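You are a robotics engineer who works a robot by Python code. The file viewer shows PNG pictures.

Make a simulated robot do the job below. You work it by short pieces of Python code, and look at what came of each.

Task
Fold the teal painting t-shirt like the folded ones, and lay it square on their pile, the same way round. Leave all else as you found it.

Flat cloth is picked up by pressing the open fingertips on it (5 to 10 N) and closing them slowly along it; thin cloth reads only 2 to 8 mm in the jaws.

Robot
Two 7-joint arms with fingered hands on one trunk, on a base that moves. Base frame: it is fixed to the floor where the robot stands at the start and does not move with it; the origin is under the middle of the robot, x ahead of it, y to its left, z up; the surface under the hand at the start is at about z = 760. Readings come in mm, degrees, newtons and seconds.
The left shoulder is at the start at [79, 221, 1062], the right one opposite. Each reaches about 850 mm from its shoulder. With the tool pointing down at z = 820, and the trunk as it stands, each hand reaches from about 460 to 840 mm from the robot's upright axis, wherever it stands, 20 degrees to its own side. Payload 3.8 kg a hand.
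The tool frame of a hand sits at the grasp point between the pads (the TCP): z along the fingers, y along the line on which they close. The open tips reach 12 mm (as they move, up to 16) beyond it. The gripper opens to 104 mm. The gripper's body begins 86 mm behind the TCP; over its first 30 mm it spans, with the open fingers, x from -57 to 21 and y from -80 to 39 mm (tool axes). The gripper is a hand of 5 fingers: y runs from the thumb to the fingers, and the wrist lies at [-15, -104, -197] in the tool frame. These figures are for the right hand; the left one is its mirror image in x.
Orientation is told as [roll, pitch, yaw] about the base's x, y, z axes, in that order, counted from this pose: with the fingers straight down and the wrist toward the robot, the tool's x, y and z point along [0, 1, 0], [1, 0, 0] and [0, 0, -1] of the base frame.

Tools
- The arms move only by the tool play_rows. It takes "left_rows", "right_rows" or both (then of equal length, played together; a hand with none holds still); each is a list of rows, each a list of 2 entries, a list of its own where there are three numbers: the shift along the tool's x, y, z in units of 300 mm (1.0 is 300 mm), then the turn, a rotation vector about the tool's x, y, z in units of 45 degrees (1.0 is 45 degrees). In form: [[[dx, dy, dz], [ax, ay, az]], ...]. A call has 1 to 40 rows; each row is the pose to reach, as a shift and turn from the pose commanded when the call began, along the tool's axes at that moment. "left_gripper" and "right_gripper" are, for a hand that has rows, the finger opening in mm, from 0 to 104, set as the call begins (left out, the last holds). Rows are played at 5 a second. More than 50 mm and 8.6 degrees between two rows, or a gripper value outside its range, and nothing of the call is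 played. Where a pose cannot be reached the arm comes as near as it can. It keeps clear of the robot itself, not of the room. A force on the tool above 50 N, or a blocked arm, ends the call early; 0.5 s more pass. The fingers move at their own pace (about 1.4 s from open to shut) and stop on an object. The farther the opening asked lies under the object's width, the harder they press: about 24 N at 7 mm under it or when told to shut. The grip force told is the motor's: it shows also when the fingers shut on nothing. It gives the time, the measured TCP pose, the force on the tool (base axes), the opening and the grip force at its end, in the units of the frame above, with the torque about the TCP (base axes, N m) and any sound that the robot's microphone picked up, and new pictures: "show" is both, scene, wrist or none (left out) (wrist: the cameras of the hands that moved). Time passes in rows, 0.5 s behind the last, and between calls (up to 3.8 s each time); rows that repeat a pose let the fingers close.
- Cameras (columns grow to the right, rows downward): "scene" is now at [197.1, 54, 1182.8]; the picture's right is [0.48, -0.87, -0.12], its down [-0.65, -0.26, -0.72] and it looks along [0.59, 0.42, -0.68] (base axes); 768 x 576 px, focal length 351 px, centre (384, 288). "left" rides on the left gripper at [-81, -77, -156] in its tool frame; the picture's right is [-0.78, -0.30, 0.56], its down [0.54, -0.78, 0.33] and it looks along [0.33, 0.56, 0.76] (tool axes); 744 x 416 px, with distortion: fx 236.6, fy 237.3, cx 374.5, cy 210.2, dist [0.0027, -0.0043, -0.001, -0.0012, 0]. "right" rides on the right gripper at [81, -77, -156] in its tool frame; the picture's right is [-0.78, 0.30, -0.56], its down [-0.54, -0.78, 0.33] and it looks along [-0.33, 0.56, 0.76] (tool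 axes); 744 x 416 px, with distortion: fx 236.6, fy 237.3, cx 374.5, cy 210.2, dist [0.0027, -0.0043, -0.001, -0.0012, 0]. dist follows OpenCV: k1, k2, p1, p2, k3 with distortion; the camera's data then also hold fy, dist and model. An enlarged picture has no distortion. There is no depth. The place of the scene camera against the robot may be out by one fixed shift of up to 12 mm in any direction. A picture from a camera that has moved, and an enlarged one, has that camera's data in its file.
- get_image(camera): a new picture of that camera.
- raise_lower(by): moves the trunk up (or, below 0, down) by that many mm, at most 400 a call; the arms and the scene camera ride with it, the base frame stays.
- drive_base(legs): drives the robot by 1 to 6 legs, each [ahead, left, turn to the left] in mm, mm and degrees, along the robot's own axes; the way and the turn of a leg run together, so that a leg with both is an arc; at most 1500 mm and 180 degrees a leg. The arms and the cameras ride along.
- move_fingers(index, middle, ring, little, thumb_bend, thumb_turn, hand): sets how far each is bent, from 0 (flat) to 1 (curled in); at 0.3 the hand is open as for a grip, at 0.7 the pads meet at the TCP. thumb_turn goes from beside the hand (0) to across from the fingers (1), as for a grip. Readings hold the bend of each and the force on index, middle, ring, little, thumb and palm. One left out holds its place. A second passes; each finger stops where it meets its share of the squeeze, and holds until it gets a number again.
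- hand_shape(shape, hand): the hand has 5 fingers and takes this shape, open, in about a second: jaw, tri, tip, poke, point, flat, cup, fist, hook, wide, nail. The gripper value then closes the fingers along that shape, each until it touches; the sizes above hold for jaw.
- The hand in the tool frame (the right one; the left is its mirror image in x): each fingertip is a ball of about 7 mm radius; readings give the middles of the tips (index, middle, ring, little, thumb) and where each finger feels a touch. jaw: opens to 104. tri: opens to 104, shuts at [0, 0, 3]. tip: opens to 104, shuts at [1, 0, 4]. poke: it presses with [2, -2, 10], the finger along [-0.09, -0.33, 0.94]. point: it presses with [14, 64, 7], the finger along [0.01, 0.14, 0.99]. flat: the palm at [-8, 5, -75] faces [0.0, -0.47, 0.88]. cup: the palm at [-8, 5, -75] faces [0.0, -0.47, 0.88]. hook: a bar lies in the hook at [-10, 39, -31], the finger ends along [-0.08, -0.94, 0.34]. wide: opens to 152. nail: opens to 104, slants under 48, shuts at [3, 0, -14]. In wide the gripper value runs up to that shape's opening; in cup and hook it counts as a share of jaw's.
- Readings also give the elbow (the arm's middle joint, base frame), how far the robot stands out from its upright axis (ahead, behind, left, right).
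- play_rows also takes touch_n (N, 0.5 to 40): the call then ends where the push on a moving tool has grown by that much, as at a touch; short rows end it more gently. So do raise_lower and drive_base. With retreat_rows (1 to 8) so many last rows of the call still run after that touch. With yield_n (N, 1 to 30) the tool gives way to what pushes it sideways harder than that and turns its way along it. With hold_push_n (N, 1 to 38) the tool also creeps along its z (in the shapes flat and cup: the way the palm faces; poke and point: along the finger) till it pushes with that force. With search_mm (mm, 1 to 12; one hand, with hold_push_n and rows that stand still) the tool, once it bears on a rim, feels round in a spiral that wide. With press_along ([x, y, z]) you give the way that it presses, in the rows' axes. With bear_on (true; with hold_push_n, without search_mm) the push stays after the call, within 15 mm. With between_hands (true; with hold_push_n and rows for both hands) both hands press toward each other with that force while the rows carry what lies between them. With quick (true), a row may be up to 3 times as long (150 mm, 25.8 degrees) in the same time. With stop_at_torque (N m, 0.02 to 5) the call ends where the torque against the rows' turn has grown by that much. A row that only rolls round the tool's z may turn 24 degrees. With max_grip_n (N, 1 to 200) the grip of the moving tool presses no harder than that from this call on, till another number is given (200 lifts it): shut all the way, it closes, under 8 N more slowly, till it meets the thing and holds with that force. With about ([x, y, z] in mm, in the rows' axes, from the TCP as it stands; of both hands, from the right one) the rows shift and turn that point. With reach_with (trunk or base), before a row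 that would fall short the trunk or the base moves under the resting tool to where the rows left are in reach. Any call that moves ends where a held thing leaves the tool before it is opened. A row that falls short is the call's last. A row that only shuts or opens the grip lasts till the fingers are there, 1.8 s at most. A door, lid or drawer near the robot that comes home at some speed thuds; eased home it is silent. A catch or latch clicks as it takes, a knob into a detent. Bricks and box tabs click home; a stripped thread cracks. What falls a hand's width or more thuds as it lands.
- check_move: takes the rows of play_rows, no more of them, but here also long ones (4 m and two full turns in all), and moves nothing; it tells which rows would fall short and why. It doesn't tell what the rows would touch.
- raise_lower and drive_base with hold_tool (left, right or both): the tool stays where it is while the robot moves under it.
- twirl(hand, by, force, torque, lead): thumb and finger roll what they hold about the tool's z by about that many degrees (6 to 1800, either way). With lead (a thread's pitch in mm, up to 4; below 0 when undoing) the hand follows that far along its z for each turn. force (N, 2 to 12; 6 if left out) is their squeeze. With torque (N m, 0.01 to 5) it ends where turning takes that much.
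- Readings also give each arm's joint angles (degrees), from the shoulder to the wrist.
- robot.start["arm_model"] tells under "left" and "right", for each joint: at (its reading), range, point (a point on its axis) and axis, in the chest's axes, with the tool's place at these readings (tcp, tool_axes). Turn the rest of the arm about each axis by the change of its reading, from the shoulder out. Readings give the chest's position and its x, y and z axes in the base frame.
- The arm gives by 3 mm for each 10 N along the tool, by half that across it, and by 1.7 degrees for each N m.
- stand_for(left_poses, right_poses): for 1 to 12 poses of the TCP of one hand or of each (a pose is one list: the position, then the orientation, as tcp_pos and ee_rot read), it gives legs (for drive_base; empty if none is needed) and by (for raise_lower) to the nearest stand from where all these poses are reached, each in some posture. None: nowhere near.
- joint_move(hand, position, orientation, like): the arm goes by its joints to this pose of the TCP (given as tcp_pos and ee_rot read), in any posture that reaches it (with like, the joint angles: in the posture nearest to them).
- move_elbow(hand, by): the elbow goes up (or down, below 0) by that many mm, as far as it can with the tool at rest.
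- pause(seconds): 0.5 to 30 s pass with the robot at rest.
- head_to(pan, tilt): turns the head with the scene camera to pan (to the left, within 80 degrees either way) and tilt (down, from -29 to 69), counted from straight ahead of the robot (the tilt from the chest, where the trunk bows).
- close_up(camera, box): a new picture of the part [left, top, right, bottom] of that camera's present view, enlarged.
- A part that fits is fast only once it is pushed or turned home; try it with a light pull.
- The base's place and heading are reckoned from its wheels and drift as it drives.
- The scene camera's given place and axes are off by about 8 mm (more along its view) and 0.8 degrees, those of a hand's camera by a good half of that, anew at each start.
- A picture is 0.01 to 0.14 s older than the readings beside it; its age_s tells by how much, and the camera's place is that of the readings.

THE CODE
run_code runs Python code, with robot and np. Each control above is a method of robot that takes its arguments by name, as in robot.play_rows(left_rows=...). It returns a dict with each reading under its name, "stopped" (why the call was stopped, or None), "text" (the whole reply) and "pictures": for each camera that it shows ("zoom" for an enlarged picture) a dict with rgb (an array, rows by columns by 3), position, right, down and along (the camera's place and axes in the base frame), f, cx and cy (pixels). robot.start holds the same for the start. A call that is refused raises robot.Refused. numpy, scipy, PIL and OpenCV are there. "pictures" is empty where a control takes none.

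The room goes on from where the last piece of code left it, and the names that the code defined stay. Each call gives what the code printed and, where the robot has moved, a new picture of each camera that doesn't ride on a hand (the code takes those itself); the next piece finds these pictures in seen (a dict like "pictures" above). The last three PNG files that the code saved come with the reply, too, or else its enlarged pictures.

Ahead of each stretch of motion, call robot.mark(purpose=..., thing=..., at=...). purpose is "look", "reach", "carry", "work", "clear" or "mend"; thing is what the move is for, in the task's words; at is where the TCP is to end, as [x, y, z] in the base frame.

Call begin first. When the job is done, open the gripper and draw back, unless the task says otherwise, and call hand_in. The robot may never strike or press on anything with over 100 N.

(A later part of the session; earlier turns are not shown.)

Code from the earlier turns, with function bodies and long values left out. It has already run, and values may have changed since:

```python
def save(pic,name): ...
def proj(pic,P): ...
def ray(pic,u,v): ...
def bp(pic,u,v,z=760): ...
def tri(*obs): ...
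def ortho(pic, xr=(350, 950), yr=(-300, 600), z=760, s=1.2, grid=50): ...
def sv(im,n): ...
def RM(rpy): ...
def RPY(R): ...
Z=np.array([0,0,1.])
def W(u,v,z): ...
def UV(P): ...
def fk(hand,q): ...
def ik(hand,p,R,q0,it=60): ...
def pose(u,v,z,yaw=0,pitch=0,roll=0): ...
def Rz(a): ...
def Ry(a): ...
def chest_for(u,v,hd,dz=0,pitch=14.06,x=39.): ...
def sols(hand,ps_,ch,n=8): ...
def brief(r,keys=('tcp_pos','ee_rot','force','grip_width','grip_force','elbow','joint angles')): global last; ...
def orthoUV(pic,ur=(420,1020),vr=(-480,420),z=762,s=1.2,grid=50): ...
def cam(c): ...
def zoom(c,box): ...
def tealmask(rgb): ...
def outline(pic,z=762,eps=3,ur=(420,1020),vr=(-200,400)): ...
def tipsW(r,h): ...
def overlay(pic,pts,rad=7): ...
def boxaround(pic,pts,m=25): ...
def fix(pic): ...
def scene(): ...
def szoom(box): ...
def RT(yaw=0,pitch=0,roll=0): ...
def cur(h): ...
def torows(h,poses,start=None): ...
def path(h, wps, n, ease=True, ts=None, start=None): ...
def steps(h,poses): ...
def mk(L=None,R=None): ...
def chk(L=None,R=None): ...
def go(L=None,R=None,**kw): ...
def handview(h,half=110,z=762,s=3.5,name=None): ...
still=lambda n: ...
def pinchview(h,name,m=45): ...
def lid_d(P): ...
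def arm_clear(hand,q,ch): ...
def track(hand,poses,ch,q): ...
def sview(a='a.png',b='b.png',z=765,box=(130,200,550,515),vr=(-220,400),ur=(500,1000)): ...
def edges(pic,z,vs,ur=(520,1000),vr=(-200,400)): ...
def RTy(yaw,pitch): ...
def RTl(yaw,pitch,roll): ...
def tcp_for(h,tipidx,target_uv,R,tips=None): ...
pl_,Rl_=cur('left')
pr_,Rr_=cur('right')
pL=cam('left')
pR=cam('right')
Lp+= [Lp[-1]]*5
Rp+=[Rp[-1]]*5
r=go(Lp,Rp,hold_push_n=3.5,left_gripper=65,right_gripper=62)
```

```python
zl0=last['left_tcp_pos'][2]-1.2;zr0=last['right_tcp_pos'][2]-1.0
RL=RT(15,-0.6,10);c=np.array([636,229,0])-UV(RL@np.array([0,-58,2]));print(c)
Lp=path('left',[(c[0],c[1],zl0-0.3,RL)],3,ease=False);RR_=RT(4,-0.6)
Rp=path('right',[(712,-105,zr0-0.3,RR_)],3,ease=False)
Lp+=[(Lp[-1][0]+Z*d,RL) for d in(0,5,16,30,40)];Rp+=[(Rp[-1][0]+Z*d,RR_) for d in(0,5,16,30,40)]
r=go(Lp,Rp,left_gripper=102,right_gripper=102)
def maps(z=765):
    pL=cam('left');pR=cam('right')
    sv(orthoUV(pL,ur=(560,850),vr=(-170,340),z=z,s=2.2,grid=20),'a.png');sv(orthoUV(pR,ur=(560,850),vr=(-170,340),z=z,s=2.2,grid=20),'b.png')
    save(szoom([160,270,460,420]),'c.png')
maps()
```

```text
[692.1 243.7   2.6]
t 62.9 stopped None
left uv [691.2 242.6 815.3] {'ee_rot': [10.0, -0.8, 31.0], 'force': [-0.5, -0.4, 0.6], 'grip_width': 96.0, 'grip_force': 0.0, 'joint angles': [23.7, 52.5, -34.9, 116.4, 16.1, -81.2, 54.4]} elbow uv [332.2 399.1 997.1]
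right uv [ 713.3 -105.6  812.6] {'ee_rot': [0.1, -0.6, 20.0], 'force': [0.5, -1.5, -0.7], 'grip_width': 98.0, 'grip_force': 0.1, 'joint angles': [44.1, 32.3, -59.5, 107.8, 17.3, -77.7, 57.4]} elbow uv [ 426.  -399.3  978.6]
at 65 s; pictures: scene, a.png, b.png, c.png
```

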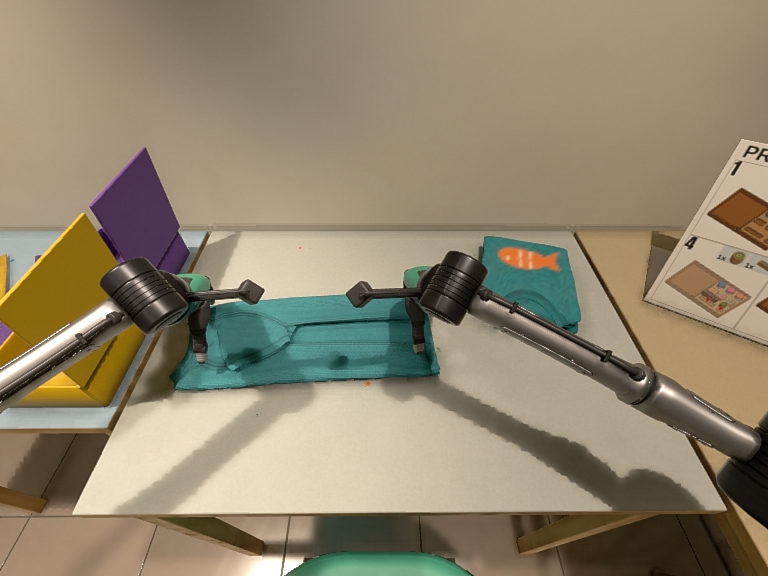

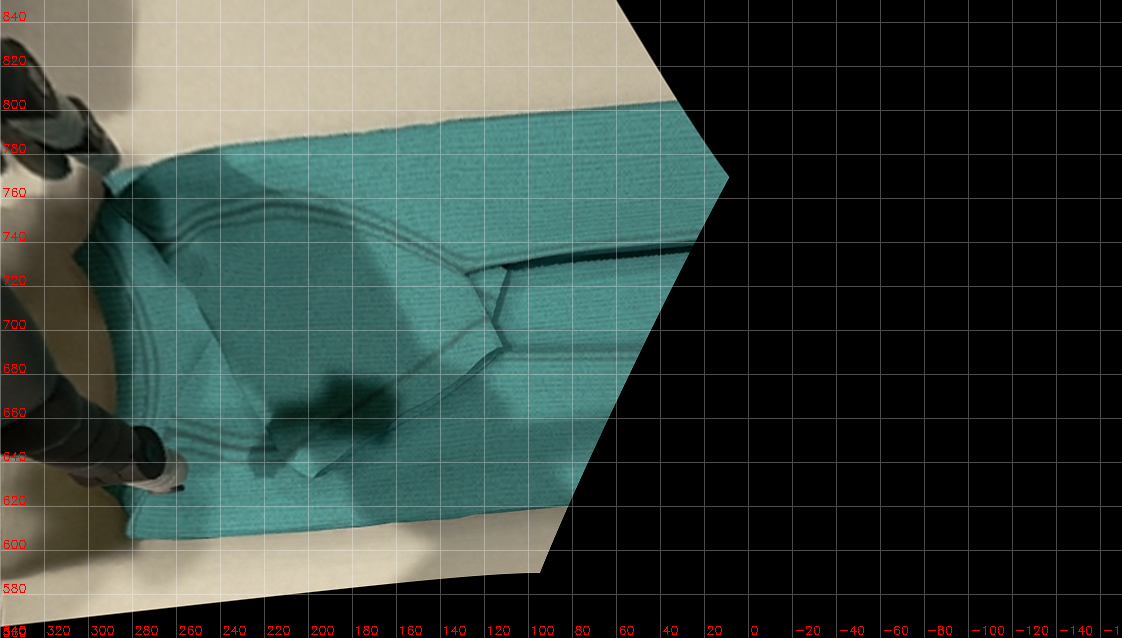

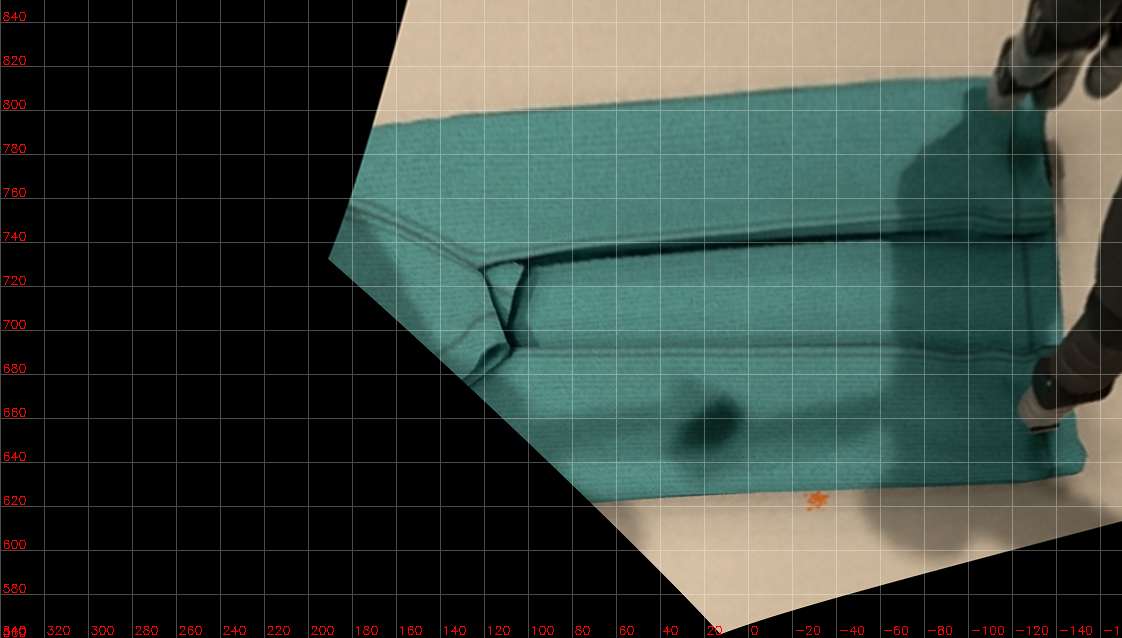

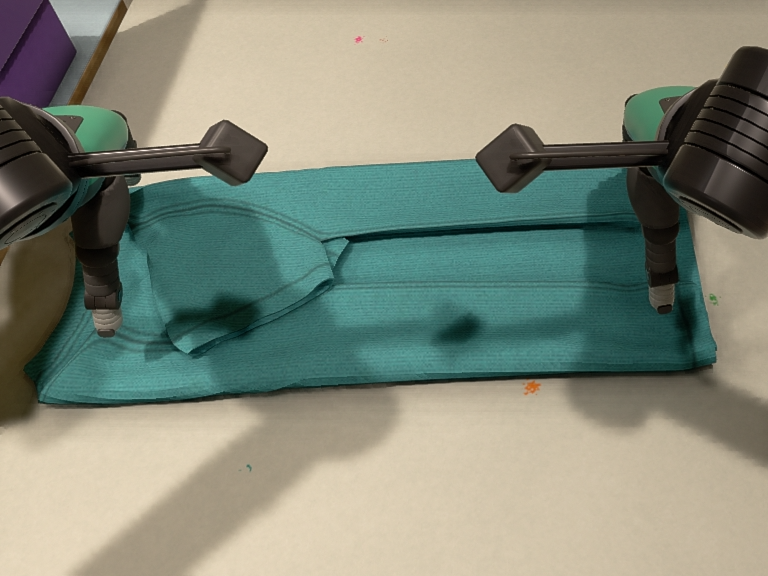

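```python
print(UV(last['chest position']))
YS=94.3
for vr in(-46,-100,-130):
    ch=chest_for(214,vr,0,106,6.4,1)
    seq=[(W(694,254,800),RT(55,0,5)),(W(694,254,777),RT(YS)),(W(700,170,880),RT(YS,-5)),(W(706,92,945),RT(YS,-10)),(W(713,0,885),RT(YS,-12)),(W(720,-70,800),RT(YS,-15)),(W(722,-110,800),RT(YS,0))]
    o,q=track('left',seq,ch,last['left_joint angles']);print(vr)
    for x in o:print('  L',x)
    seq=[(W(680,-300,850),RT(45,0)),(W(718,-90,782),RT(YS)),(W(712,0,900),RT(YS,-10)),(W(705,90,1000),RT(YS,-20)),(W(760,-120,1040),RT(40,-25)),(W(925,-358,1030),RT(-15,-25)),(W(830,-335,920),RT(-15,-10)),(W(740,-310,812),RT(-15,0))]
    o,q=track('right',seq,ch,last['right_joint angles'])
    for x in o:print('  R',x)
```

```text
[ 214.1  -45.8 1177.5]
-46
  L (0, 0, 73, array([360., 342., 957.]), [26.0, 38.0, -32.0, 106.0, 5.0, -103.0, 81.0])
  L (0, 0, 144, array([368., 192., 904.]), [23.0, 4.0, -8.0, 91.0, -33.0, -111.0, 89.0])
  L (11, 2, 240, array([387.,  74., 933.]), [29.0, -20.0, -3.0, 94.0, -66.0, -112.0, 75.0])
  L (54, 11, 263, array([389.,  69., 936.]), [30.0, -20.0, -14.0, 94.0, -69.0, -112.0, 77.0])
  L (66, 13, 260, array([399.,  64., 944.]), [33.0, -20.0, -23.0, 75.0, -57.0, -112.0, 98.0])
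  L (23, 4, 242, array([ 506.,   49., 1089.]), [80.0, -20.0, -109.0, 35.0, 67.0, -112.0, 151.0])
  L (16, 1, 240, array([ 499.,   48., 1073.]), [73.0, -20.0, -84.0, 34.0, 47.0, -110.0, 148.0])
  R (0, 0, 644, array([ 332., -541., 1102.]), [44.0, 74.0, -53.0, 111.0, 82.0, -46.0, -16.0])
  R (0, 0, 484, array([ 473., -381., 1015.]), [57.0, 28.0, -63.0, 75.0, 88.0, -67.0, -63.0])
  R (0, 0, 430, array([ 497., -356., 1034.]), [63.0, 23.0, -59.0, 81.0, 92.0, -68.0, -51.0])
  R (0, 0, 388, array([ 520., -308., 1056.]), [69.0, 13.0, -55.0, 79.0, 95.0, -66.0, -44.0])
  R (0, 0, 559, array([ 427., -479., 1067.]), [59.0, 51.0, -47.0, 116.0, 58.0, -50.0, 17.0])
  R (0, 0, 635, array([ 459., -451., 1071.]), [64.0, 43.0, -44.0, 85.0, 21.0, -63.0, 47.0])
  R (0, 0, 610, array([ 413., -477., 1044.]), [51.0, 50.0, -44.0, 99.0, 27.0, -71.0, 52.0])
  R (0, 0, 587, array([ 369., -491., 1023.]), [37.0, 54.0, -47.0, 107.0, 27.0, -70.0, 61.0])
-100
  L (0, 0, 85, array([344., 317., 975.]), [24.0, 45.0, -28.0, 106.0, 10.0, -98.0, 79.0])
  L (0, 0, 136, array([368., 213., 920.]), [25.0, 20.0, -13.0, 91.0, -15.0, -112.0, 95.0])
  L (0, 0, 248, array([395.,  38., 930.]), [30.0, -17.0, 1.0, 96.0, -64.0, -112.0, 70.0])
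  L (36, 7, 300, array([398.,  18., 940.]), [32.0, -20.0, -8.0, 95.0, -72.0, -112.0, 71.0])
  L (49, 10, 306, array([391.,  13., 938.]), [30.0, -20.0, -18.0, 81.0, -63.0, -112.0, 90.0])
  L (0, 0, 288, array([ 507.,   -0., 1086.]), [80.0, -19.0, -113.0, 31.0, 69.0, -112.0, 147.0])
  L (0, 0, 258, array([ 525.,   33., 1101.]), [83.0, -12.0, -106.0, 44.0, 73.0, -105.0, 153.0])
  R (0, 0, 676, array([ 354., -581., 1081.]), [46.0, 67.0, -55.0, 114.0, 72.0, -49.0, -4.0])
  R (0, 0, 484, array([ 488., -401., 1015.]), [60.0, 21.0, -66.0, 71.0, 86.0, -65.0, -59.0])
  R (0, 0, 430, array([ 510., -371., 1038.]), [66.0, 15.0, -61.0, 76.0, 90.0, -66.0, -49.0])
  R (0, 0, 388, array([ 527., -317., 1065.]), [72.0, 4.0, -57.0, 71.0, 92.0, -64.0, -43.0])
  R (0, 0, 559, array([ 458., -499., 1059.]), [62.0, 42.0, -51.0, 115.0, 50.0, -54.0, 24.0])
  R (0, 0, 635, array([ 476., -482., 1068.]), [66.0, 38.0, -47.0, 86.0, 17.0, -67.0, 51.0])
  R (0, 0, 610, array([ 434., -507., 1034.]), [53.0, 44.0, -47.0, 100.0, 23.0, -76.0, 56.0])
  R (0, 0, 587, array([ 391., -519., 1005.]), [40.0, 47.0, -51.0, 107.0, 22.0, -76.0, 64.0])
-130
  L (0, 0, 92, array([335., 301., 986.]), [22.0, 48.0, -26.0, 105.0, 13.0, -94.0, 78.0])
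  L (0, 0, 118, array([372., 243., 952.]), [28.0, 34.0, -24.0, 90.0, 3.0, -111.0, 105.0])
  L (0, 0, 248, array([397.,  28., 926.]), [30.0, -13.0, 3.0, 97.0, -61.0, -111.0, 68.0])
  L (25, 5, 322, array([405., -11., 944.]), [33.0, -20.0, -4.0, 96.0, -73.0, -112.0, 67.0])
  L (39, 8, 329, array([391., -16., 937.]), [30.0, -20.0, -14.0, 83.0, -66.0, -112.0, 87.0])
  L (0, 0, 278, array([ 526.,   10., 1098.]), [83.0, -11.0, -115.0, 44.0, 72.0, -111.0, 151.0])
  L (0, 0, 255, array([ 536.,   37., 1109.]), [85.0, -5.0, -108.0, 54.0, 75.0, -104.0, 155.0])
  R (0, 0, 676, array([ 368., -600., 1068.]), [47.0, 63.0, -56.0, 115.0, 66.0, -51.0, 1.0])
  R (0, 0, 484, array([ 495., -409., 1016.]), [61.0, 17.0, -67.0, 68.0, 85.0, -64.0, -57.0])
  R (0, 0, 430, array([ 515., -376., 1042.]), [67.0, 10.0, -63.0, 72.0, 88.0, -65.0, -48.0])
  R (0, 0, 388, array([ 528., -321., 1073.]), [73.0, -1.0, -58.0, 66.0, 91.0, -62.0, -44.0])
  R (0, 0, 559, array([ 473., -509., 1058.]), [64.0, 37.0, -54.0, 113.0, 46.0, -56.0, 27.0])
  R (0, 0, 635, array([ 485., -498., 1068.]), [67.0, 35.0, -49.0, 86.0, 15.0, -70.0, 53.0])
  R (0, 0, 610, array([ 446., -521., 1031.]), [55.0, 40.0, -50.0, 99.0, 21.0, -79.0, 58.0])
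  R (0, 0, 587, array([ 404., -532.,  998.]), [42.0, 43.0, -53.0, 107.0, 20.0, -79.0, 66.0])
at 65 s; pictures: none, as the robot has not moved
```

```python
for hd in(15,20,25):
    ch2=chest_for(214,-46,hd,106,6.4,1)
    seq=[(W(700,100,830),RT(70,0)),(W(694,254,777),RT(YS)),(W(700,170,880),RT(YS,-5)),(W(706,92,945),RT(YS,-10)),(W(720,-70,800),RT(YS,-15)),(W(718,-90,782),RT(YS)),(W(712,0,900),RT(YS,-10)),(W(705,90,1000),RT(YS,-20)),(W(760,-120,1040),RT(40,-25)),(W(925,-358,1030),RT(-15,-25)),(W(830,-335,920),RT(-15,-10)),(W(740,-310,812),RT(-15,0))]
    o,q=track('right',seq,ch2,last['right_joint angles']);print(hd)
    for x in o:print('  R',x)
Lp=path('left',[(600,240,845,RT(8,0,4)),(510,275,865,RT(0,0,0)),(470,335,875,RT(0,0,0))],11)
Rp=path('right',[(735,-15,825,RT(70,0))],11)
t=chk(Lp,Rp)
ch=(np.array(last['chest position']),np.array(last['chest axes']).T)
o,q=track('left',Lp,ch,last['left_joint angles']);print([x[2] for x in o],o[-1])
```

```text
15
  R (0, 0, 294, array([ 551., -307., 1016.]), [58.0, 29.0, -66.0, 94.0, 56.0, -58.0, 2.0])
  R (0, 0, 142, array([ 534., -115., 1040.]), [66.0, -9.0, -68.0, 39.0, 77.0, -53.0, -45.0])
  R (0, 0, 246, array([ 571., -240., 1040.]), [66.0, 17.0, -64.0, 77.0, 79.0, -61.0, -32.0])
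  R (0, 0, 350, array([ 567., -320., 1050.]), [64.0, 32.0, -56.0, 93.0, 87.0, -64.0, -33.0])
  R (0, 0, 512, array([ 490., -420., 1017.]), [40.0, 51.0, -48.0, 89.0, 106.0, -56.0, -70.0])
  R (0, 0, 484, array([ 505., -417., 1032.]), [47.0, 51.0, -57.0, 91.0, 92.0, -59.0, -56.0])
  R (0, 0, 430, array([ 532., -391., 1043.]), [55.0, 46.0, -53.0, 98.0, 95.0, -62.0, -44.0])
  R (0, 0, 388, array([ 562., -339., 1053.]), [63.0, 36.0, -51.0, 97.0, 95.0, -61.0, -35.0])
  R (0, 0, 559, array([ 440., -511., 1142.]), [46.0, 81.0, -38.0, 129.0, 59.0, -39.0, 31.0])
  R (0, 0, 605, array([ 468., -489., 1111.]), [49.0, 72.0, -35.0, 100.0, 28.0, -62.0, 59.0])
  R (0, 0, 605, array([ 433., -512., 1130.]), [34.0, 81.0, -37.0, 112.0, 36.0, -63.0, 70.0])
  R (0, 0, 587, array([ 420., -517., 1127.]), [23.0, 83.0, -43.0, 119.0, 31.0, -60.0, 83.0])
20
  R (0, 0, 294, array([ 566., -313., 1019.]), [55.0, 36.0, -64.0, 99.0, 55.0, -57.0, 5.0])
  R (0, 0, 142, array([ 558., -133., 1028.]), [64.0, 1.0, -68.0, 50.0, 75.0, -53.0, -38.0])
  R (0, 0, 246, array([ 588., -248., 1038.]), [64.0, 24.0, -63.0, 83.0, 78.0, -60.0, -28.0])
  R (0, 0, 350, array([ 580., -328., 1053.]), [62.0, 40.0, -54.0, 98.0, 88.0, -62.0, -30.0])
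  R (0, 0, 512, array([ 503., -430., 1036.]), [35.0, 59.0, -46.0, 93.0, 111.0, -52.0, -71.0])
  R (0, 0, 484, array([ 518., -425., 1048.]), [43.0, 59.0, -55.0, 96.0, 94.0, -55.0, -55.0])
  R (0, 0, 430, array([ 543., -400., 1055.]), [52.0, 54.0, -51.0, 103.0, 97.0, -59.0, -43.0])
  R (0, 0, 388, array([ 575., -348., 1058.]), [61.0, 44.0, -49.0, 102.0, 96.0, -58.0, -33.0])
  R (0, 0, 559, array([ 439., -511., 1196.]), [44.0, 96.0, -39.0, 132.0, 58.0, -30.0, 40.0])
  R (0, 0, 591, array([ 468., -497., 1158.]), [48.0, 86.0, -41.0, 104.0, 32.0, -57.0, 68.0])
  R (0, 0, 591, array([ 444., -509., 1185.]), [38.0, 94.0, -47.0, 116.0, 38.0, -57.0, 80.0])
  R (0, 0, 587, array([ 445., -509., 1174.]), [30.0, 93.0, -56.0, 122.0, 31.0, -55.0, 93.0])
25
  R (0, 0, 294, array([ 581., -318., 1024.]), [53.0, 43.0, -61.0, 104.0, 54.0, -56.0, 9.0])
  R (0, 0, 142, array([ 579., -145., 1020.]), [62.0, 10.0, -68.0, 59.0, 73.0, -52.0, -32.0])
  R (0, 0, 246, array([ 603., -255., 1038.]), [62.0, 32.0, -61.0, 89.0, 78.0, -59.0, -25.0])
  R (0, 0, 350, array([ 593., -336., 1060.]), [59.0, 48.0, -52.0, 103.0, 89.0, -60.0, -28.0])
  R (0, 0, 512, array([ 519., -437., 1062.]), [29.0, 68.0, -44.0, 97.0, 118.0, -46.0, -74.0])
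  R (0, 0, 484, array([ 531., -430., 1071.]), [38.0, 68.0, -53.0, 100.0, 98.0, -50.0, -55.0])
  R (0, 0, 430, array([ 553., -409., 1073.]), [47.0, 63.0, -48.0, 107.0, 100.0, -54.0, -43.0])
  R (0, 0, 388, array([ 586., -357., 1067.]), [57.0, 52.0, -46.0, 107.0, 98.0, -56.0, -32.0])
  R (0, 0, 559, array([ 435., -501., 1239.]), [49.0, 108.0, -48.0, 136.0, 54.0, -23.0, 49.0])
  R (0, 0, 575, array([ 468., -495., 1195.]), [58.0, 97.0, -56.0, 107.0, 34.0, -53.0, 75.0])
  R (0, 0, 575, array([ 449., -501., 1212.]), [52.0, 103.0, -65.0, 119.0, 38.0, -53.0, 84.0])
  R (0, 0, 575, array([ 457., -499., 1199.]), [46.0, 101.0, -76.0, 125.0, 29.0, -52.0, 98.0])
L steps (np.float64(32.1), np.float64(3.6))
R steps (np.float64(10.7), np.float64(7.5))
left hand would fall short: row 6, 7, 8, 9, 10, 11 (row 6: joint 4 at its end (1 is at the shoulder); short by 12.0 mm and 1.0 degrees; the last pose is in reach with the trunk moved by 50.0 mm; with reach_with the robot looks for a place from which the rows are in reach)
left fingertips at the last pose, as now bent (base frame): [[416.0, 464.0, 871.0], [412.0, 480.0, 870.0], [407.0, 496.0, 874.0], [401.0, 510.0, 893.0], [303.0, 437.0, 872.0]]
right fingertips at the last pose, as now bent (base frame): [[706.0, 249.0, 823.0], [724.0, 248.0, 822.0], [740.0, 247.0, 826.0], [755.0, 242.0, 844.0], [705.0, 133.0, 824.0]]
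[62, 69, 79, 82, 86, 72, 73, 86, 106, 126, 140] (24, 3, 140, array([ 255.,  396., 1367.]), [10.0, 136.0, -62.0, 141.0, -53.0, -16.0, 162.0])
at 67 s; pictures: scene
```

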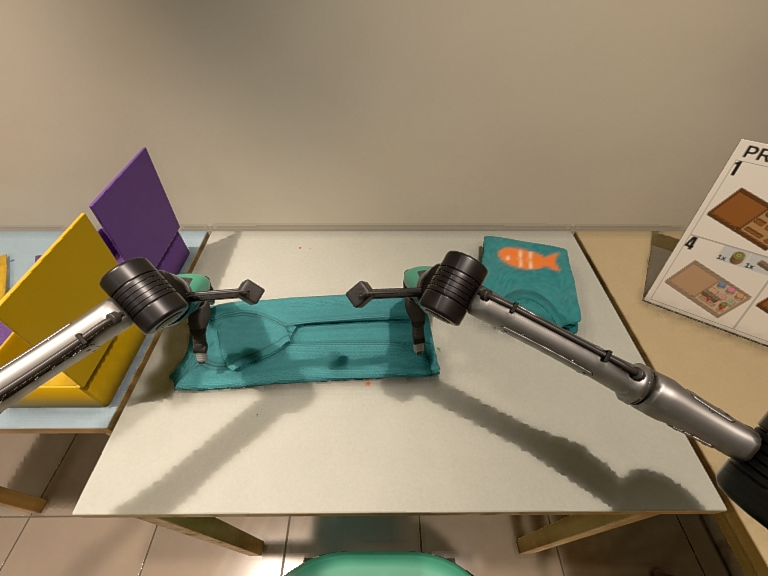

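```python
Lp=path('left',[(620,215,842,RT(8,6,4)),(555,185,850,RT(0,14,0))],11)
Rp=path('right',[(735,-15,825,RT(72,0))],11)
t=chk(Lp,Rp)
if 'every row' in t:
    robot.mark(purpose='reach',thing='teal t-shirt, collar',at=list(W(694,254,777)))
    r=go(Lp,Rp,left_gripper=50,right_gripper=50)
    r=robot.drive_base(legs=[[0,0,17]]);brief(r);print(r['robot x, y, heading'],r['stands out'])
    sc=scene();zz=szoom(boxaround(sc,[W(560,350,765),W(850,350,765),W(560,-200,765),W(850,-200,765)],0));save(zz,'a.png')
    sv(orthoUV(zz,ur=(560,850),vr=(-170,340),z=765,s=2.2,grid=20),'b.png')
    sv(orthoUV(cam('right'),ur=(560,850),vr=(-170,340),z=765,s=2.2,grid=20),'c.png')
```

```text
L steps (np.float64(17.1), np.float64(2.5))
R steps (np.float64(10.7), np.float64(7.7))
every row is in reach
left fingertips at the last pose, as now bent (base frame): [[538.0, 343.0, 831.0], [533.0, 359.0, 830.0], [529.0, 376.0, 834.0], [527.0, 391.0, 853.0], [428.0, 317.0, 861.0]]
right fingertips at the last pose, as now bent (base frame): [[705.0, 248.0, 823.0], [722.0, 249.0, 822.0], [739.0, 248.0, 826.0], [753.0, 244.0, 844.0], [707.0, 133.0, 824.0]]
t 71.9 stopped None
left uv [556.3 185.8 848.4] {'ee_rot': [0.3, 14.1, 16.6], 'force': [0.0, 0.1, 0.1], 'grip_width': 49.9, 'grip_force': 0.1, 'joint angles': [10.0, 70.4, -24.3, 139.1, 43.2, -78.8, 55.0]} elbow uv [ 284.3  447.6 1069. ]
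right uv [735.2 -14.1 822.9] {'ee_rot': [-0.1, -0.2, 88.4], 'force': [-0.8, 0.1, 0.4], 'grip_width': 49.7, 'grip_force': 0.1, 'joint angles': [60.5, 22.9, -65.0, 81.1, 71.5, -58.7, -26.0]} elbow uv [ 488.1 -356.6 1021.2]
t 73.3 stopped None
left uv [471.  277.6 849.1] {'ee_rot': [0.3, 14.0, 34.0], 'force': [0.6, -0.7, 0.0], 'grip_width': 49.9, 'grip_force': 0.1, 'joint angles': [10.0, 70.3, -24.3, 139.0, 43.2, -78.8, 55.0]} elbow uv [ 134.9  446.2 1065. ]
right uv [701.8 141.1 824.5] {'ee_rot': [-0.1, -0.3, 105.7], 'force': [0.3, 0.4, 0.3], 'grip_width': 49.7, 'grip_force': 0.0, 'joint angles': [60.5, 22.9, -64.9, 81.2, 71.4, -58.7, -25.9]} elbow uv [ 568.2 -258.6 1022.3]
[214.8, 12.5, 33.8] [592.0, 377.0, 567.0, 388.0]
at 73 s; pictures: scene, a.png, b.png, c.png
```

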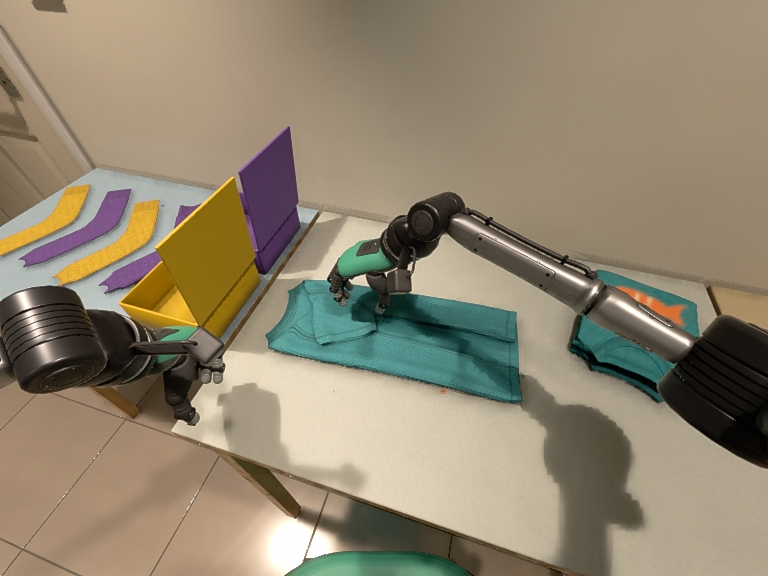

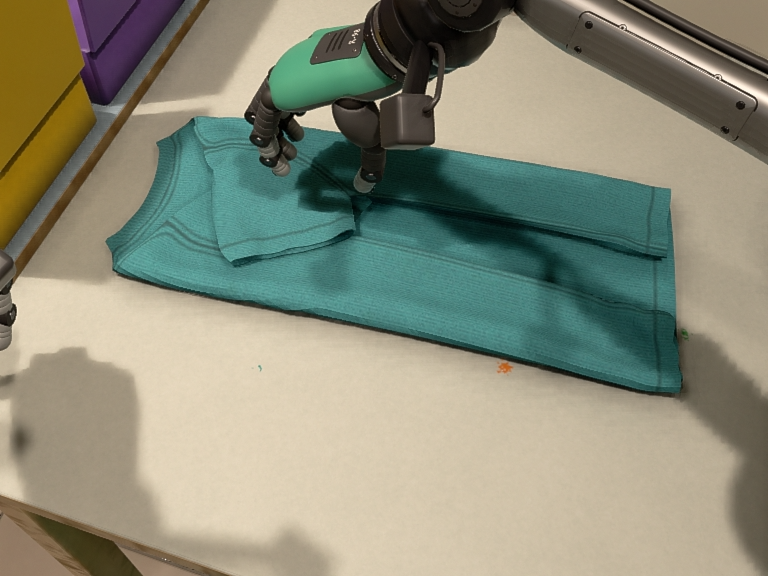

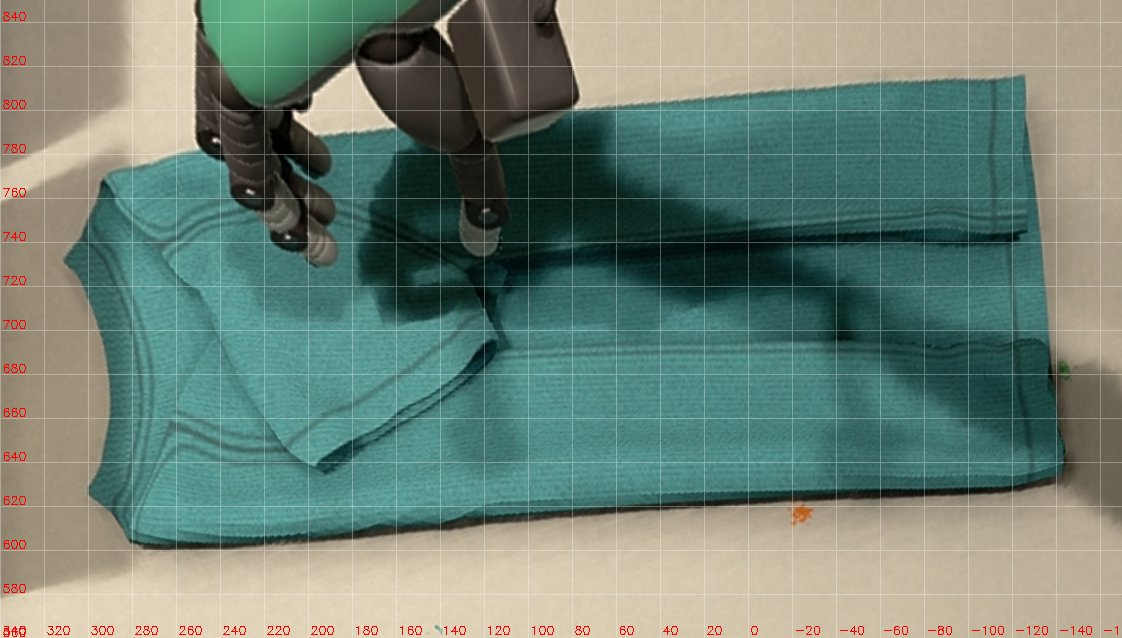

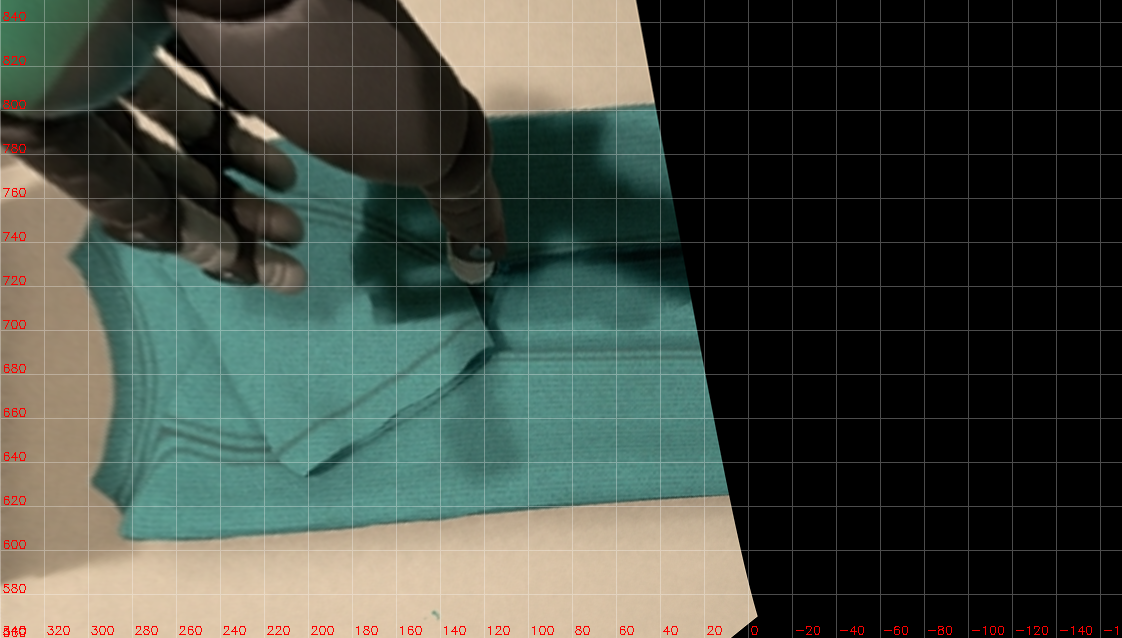

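```python
RC=RT(YS,3.5)
Rp=path('right',[(692,235,812,RT(YS-1,3)),(688,254,786,RC)],7)
t=chk(None,Rp)
if 'every row' in t:
    Rp2=Rp
    r=go(None,Rp)
    zr_=handview('right',z=765,name='a.png')
```

```text
R steps (np.float64(22.2), np.float64(1.2))
every row is in reach
right fingertips at the last pose, as now bent (base frame): [[573.0, 464.0, 780.0], [588.0, 471.0, 780.0], [604.0, 477.0, 784.0], [617.0, 485.0, 796.0], [601.0, 405.0, 785.0]]
t 75.2 stopped None
left uv [471.1 277.8 848.8] {'ee_rot': [0.3, 14.0, 34.0], 'force': [0.5, -0.5, -0.3], 'grip_width': 49.9, 'grip_force': 0.1, 'joint angles': [10.0, 70.4, -24.2, 139.1, 43.3, -78.9, 55.0]} elbow uv [ 133.7  445.6 1066.6]
right uv [687.9 255.4 786.9] {'ee_rot': [-0.1, 3.8, 110.7], 'force': [0.5, -0.2, 0.6], 'grip_width': 49.7, 'grip_force': 0.0, 'joint angles': [69.0, -4.2, -74.3, 45.1, 77.8, -54.3, -36.8]} elbow uv [ 548.8 -115.3 1049.8]
at 75 s; pictures: scene, a.png
```

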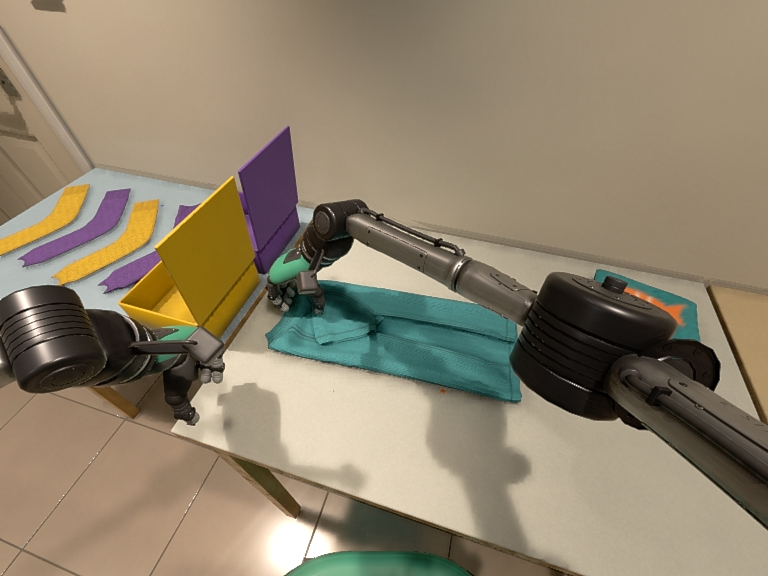

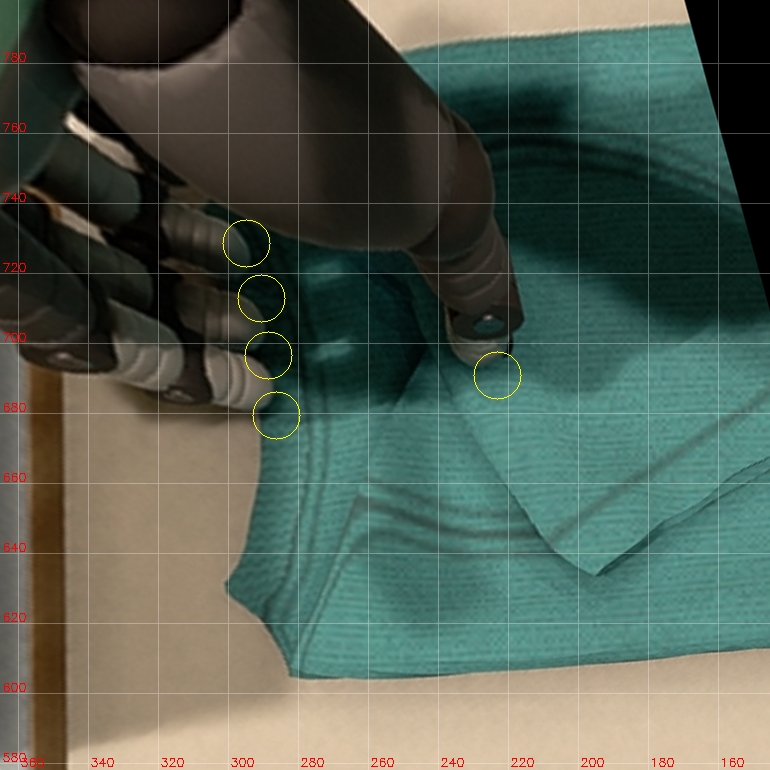

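```python
Rp=path('right',[(688,254,781,RC)],1,ease=False);Rp+=[Rp[-1]]*5
r=go(None,Rp,hold_push_n=7);print(UV(tipsW(r,'right')),UV(r['right_torque'])*100)
if r['right_force'][2]>4:
    r=robot.play_rows(right_rows=still(8),right_gripper=0,hold_push_n=6,max_grip_n=7);brief(r);print(r['right_fingertips'])
    pinchview('right','a.png',m=60)
    sc=scene();zz=szoom(boxaround(sc,[W(560,350,765),W(850,350,765),W(560,-200,765),W(850,-200,765)],0))
    sv(orthoUV(zz,ur=(560,850),vr=(-170,340),z=765,s=2.2,grid=20),'b.png')
    pic=cam('left');save(zoom('left',boxaround(pic,[W(590,330,765),W(800,330,765),W(590,150,765),W(800,150,765)],10)),'c.png')
```

```text
t 76.8 stopped None
left uv [470.7 277.4 849.1] {'ee_rot': [0.3, 14.0, 34.0], 'force': [0.0, -0.1, -0.5], 'grip_width': 49.9, 'grip_force': 0.1, 'joint angles': [10.0, 70.3, -24.3, 139.1, 43.3, -78.9, 54.9]} elbow uv [ 133.7  445.6 1066.6]
right uv [688.2 252.7 774.2] {'ee_rot': [0.0, 3.2, 110.4], 'force': [-0.5, -0.5, 6.4], 'grip_width': 51.1, 'grip_force': 0.0, 'joint angles': [67.6, -4.5, -73.9, 43.8, 77.7, -52.8, -38.1]} elbow uv [ 548.7 -118.4 1041.8]
[[679.6 284.3 769.6]
 [697.3 285.5 768.8]
 [713.4 287.5 772.5]
 [729.1 291.6 783.9]
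 [690.9 219.  773.5]] [-11.7  -0.8   5. ]
t 78.9 stopped None
left uv [470.8 277.5 849.3] {'ee_rot': [0.3, 14.0, 34.0], 'force': [-0.2, 0.5, 0.0], 'grip_width': 49.9, 'grip_force': 0.0, 'joint angles': [10.0, 70.3, -24.3, 139.1, 43.3, -78.9, 55.0]} elbow uv [ 133.7  445.6 1066.6]
right uv [688.6 252.8 774.6] {'ee_rot': [0.0, 3.4, 110.2], 'force': [0.7, 0.2, 4.8], 'grip_width': 8.3, 'grip_force': 2.6, 'joint angles': [67.8, -4.6, -73.9, 43.7, 77.5, -53.0, -37.9]} elbow uv [ 549.1 -119.8 1047.3]
[[5.3, 4.3, 4.5], [-11.2, 2.5, 4.6], [-27.5, 0.1, 1.9], [-43.0, 4.3, -11.8], [-0.9, -27.3, 3.0]]
at 80 s; pictures: scene, a.png, b.png, c.png
```

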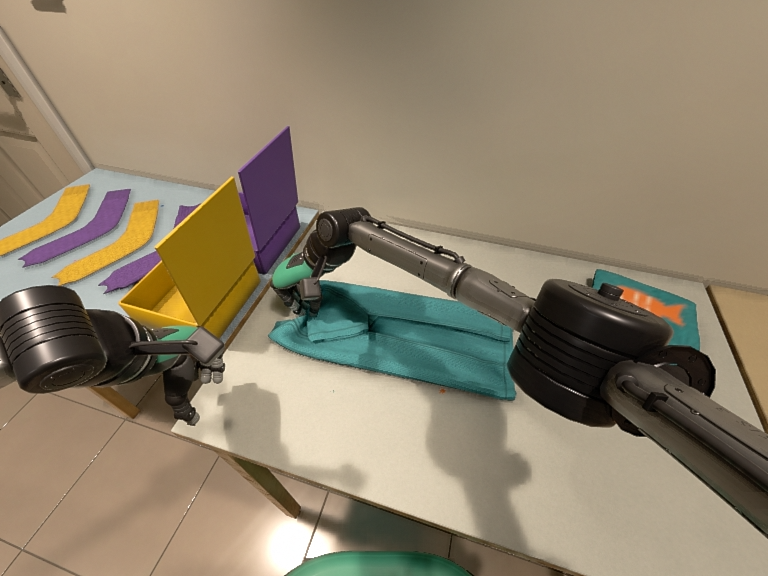

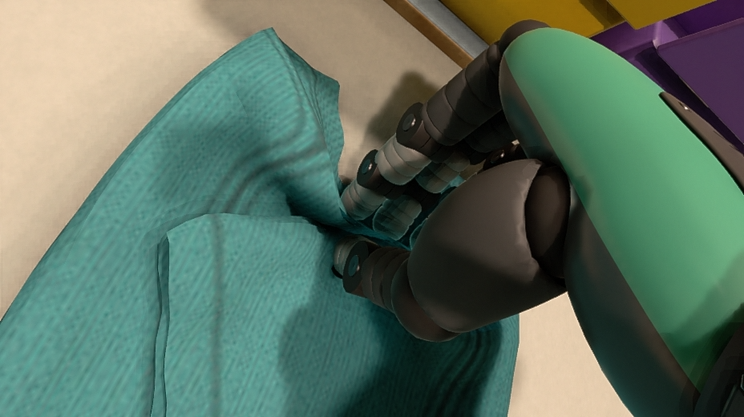

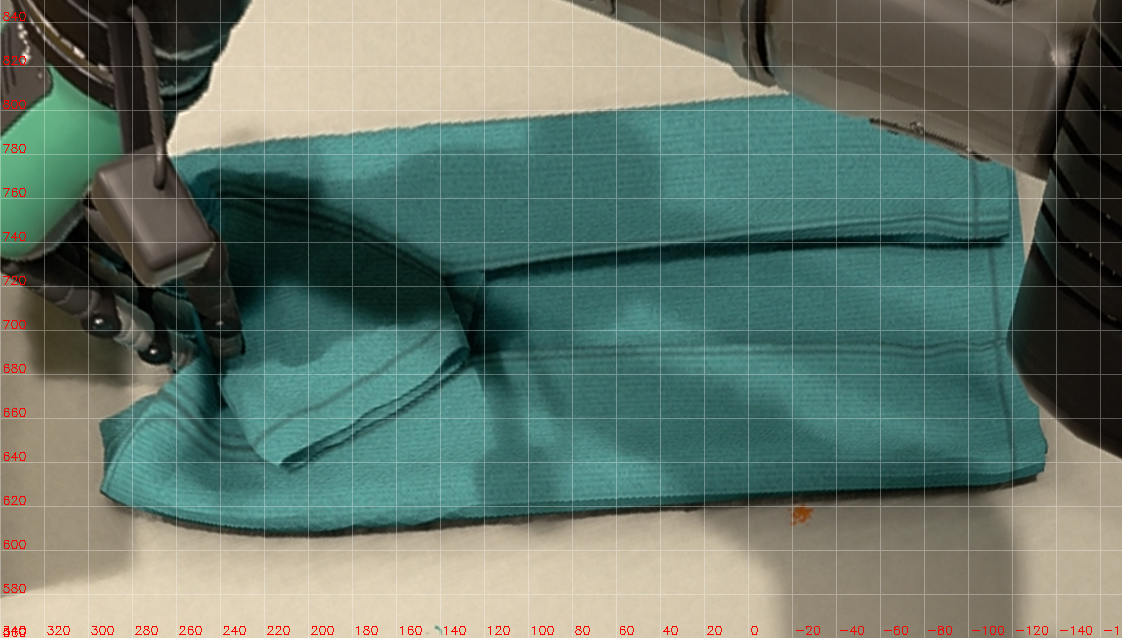

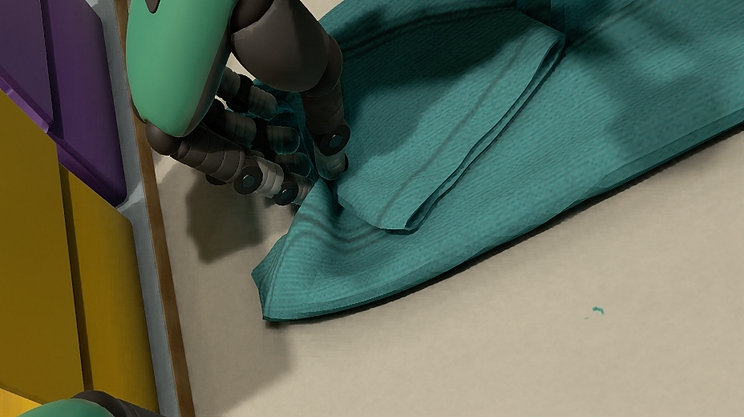

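```python
r=robot.play_rows(right_rows=still(5),right_gripper=0,hold_push_n=3,max_grip_n=18);brief(r);print(r['right_fingertips'],r['right_bend'])
pinchview('right','a.png',m=45)
pic=cam('left');save(zoom('left',boxaround(pic,[W(640,300,765),W(740,300,765),W(640,200,765),W(740,200,765)],10)),'c.png')
sc=scene();zz=szoom(boxaround(sc,[W(560,350,765),W(850,350,765),W(560,-200,765),W(850,-200,765)],0))
sv(orthoUV(zz,ur=(560,850),vr=(-170,340),z=765,s=2.2,grid=20),'b.png')
```

```text
t 81.0 stopped None
left uv [471.  277.6 849.2] {'ee_rot': [0.3, 14.0, 34.0], 'force': [0.0, -0.5, 0.4], 'grip_width': 49.9, 'grip_force': 0.0, 'joint angles': [10.0, 70.3, -24.3, 139.1, 43.3, -78.9, 55.0]} elbow uv [ 133.7  445.6 1066.6]
right uv [688.9 253.7 776.4] {'ee_rot': [0.1, 3.3, 110.1], 'force': [0.2, -0.4, 2.4], 'grip_width': 0.0, 'grip_force': 18.1, 'joint angles': [67.8, -4.1, -73.9, 44.5, 77.4, -53.0, -37.5]} elbow uv [ 547.4 -117.9 1041.7]
[[6.7, -2.4, 2.5], [-11.4, -1.0, 4.9], [-28.6, -0.5, -0.7], [-41.4, 1.1, -13.5], [0.5, -16.7, 3.6]] [0.71, 0.72, 0.72, 0.72, 0.63, 1.0]
at 81 s; pictures: scene, a.png, c.png, b.png
```

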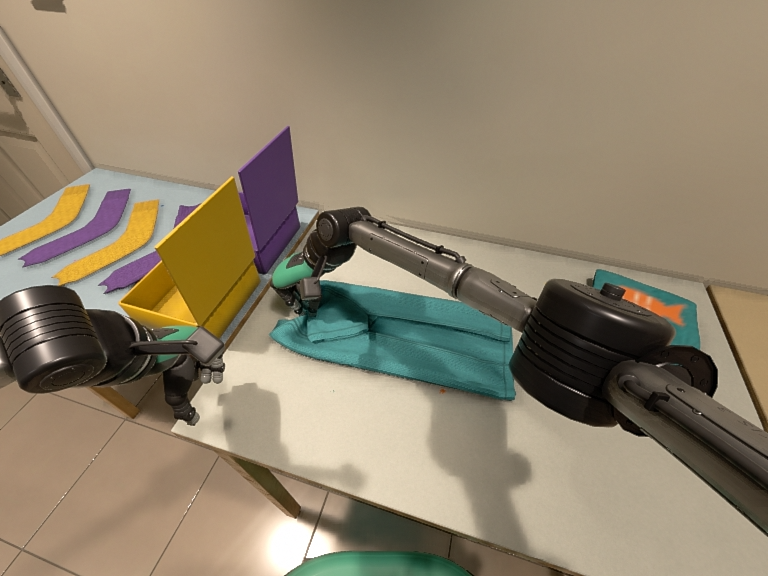

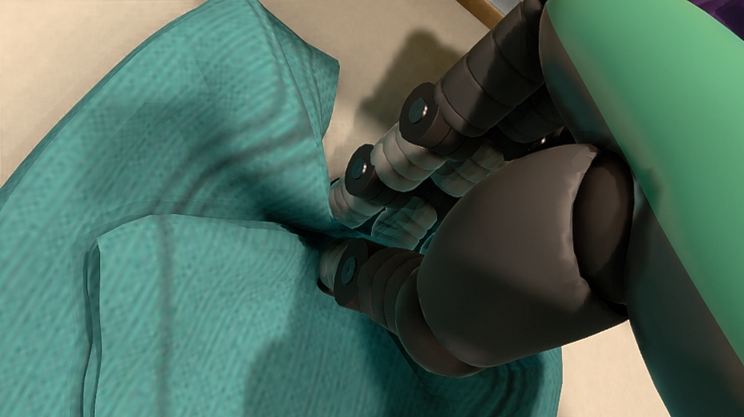

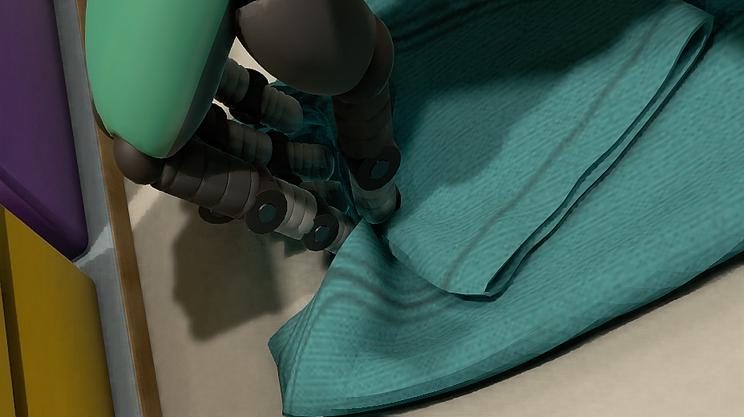

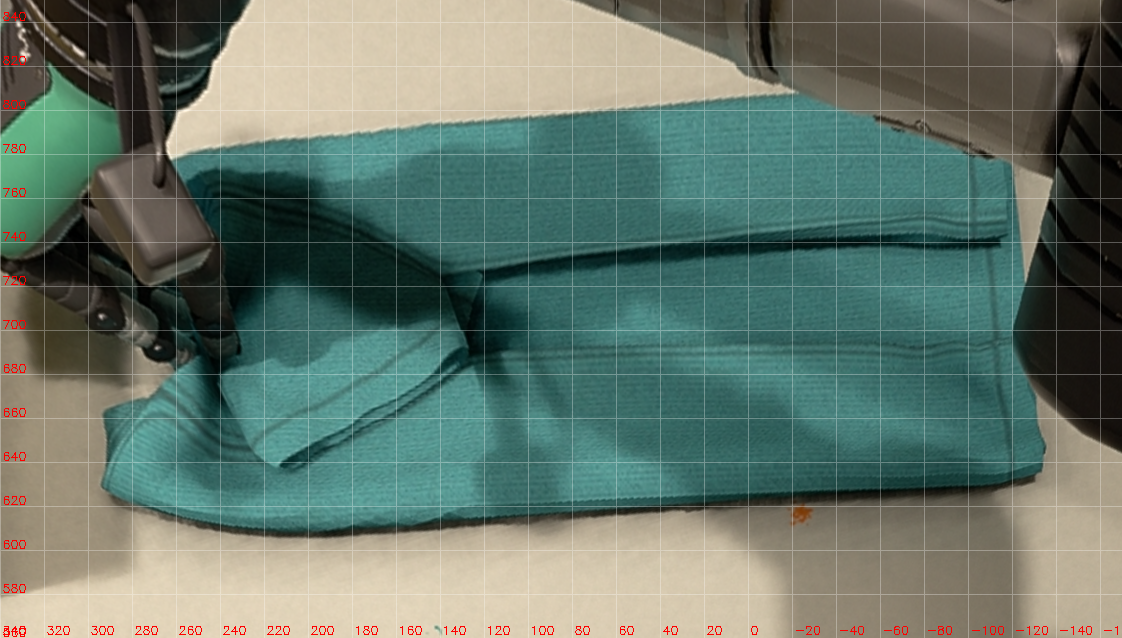

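```python
robot.mark(purpose='work',thing='teal t-shirt, fold collar half over hem half',at=list(W(713,-47,806)))
ua=lambda v:689+(254-v)*0.078
Rp=path('right',[(ua(242),242,799,RT(YS,2)),(ua(178),178,864,RT(YS,-4)),(ua(100),100,922,RT(YS,-10))],12)
t=chk(None,Rp)
def stripview(a='a.png',b='b.png',z=768):
    sc=scene();zz=szoom(boxaround(sc,[W(560,300,765),W(850,300,765),W(560,-200,765),W(850,-200,765),W(700,100,950)],0));save(zz,a)
    if b: sv(orthoUV(zz,ur=(560,850),vr=(-200,310),z=z,s=2.2,grid=20),b)
    return zz
if 'every row' in t:
    r=go(None,Rp)
    stripview('a.png',None);save(cam('right'),'b.png');save(cam('left'),'c.png')
```

```text
R steps (np.float64(22.5), np.float64(1.5))
every row is in reach
right fingertips at the last pose, as now bent (base frame): [[639.0, 287.0, 917.0], [656.0, 295.0, 916.0], [671.0, 300.0, 920.0], [684.0, 305.0, 933.0], [650.0, 276.0, 915.0]]
t 84.0 stopped None
left uv [471.2 277.8 849. ] {'ee_rot': [0.3, 14.0, 34.0], 'force': [-0.1, 0.0, 0.7], 'grip_width': 49.9, 'grip_force': 0.0, 'joint angles': [10.0, 70.3, -24.3, 139.0, 43.3, -78.9, 54.9]} elbow uv [ 133.7  445.6 1066.6]
right uv [699.9  99.8 919.3] {'ee_rot': [0.1, -10.0, 110.5], 'force': [-0.2, 0.0, -1.3], 'grip_width': 0.0, 'grip_force': 18.3, 'joint angles': [63.6, 36.5, -60.2, 94.8, 88.1, -58.8, -32.4]} elbow uv [ 572.1 -324.3 1050.8]
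at 85 s; pictures: scene, a.png, b.png, c.png
```

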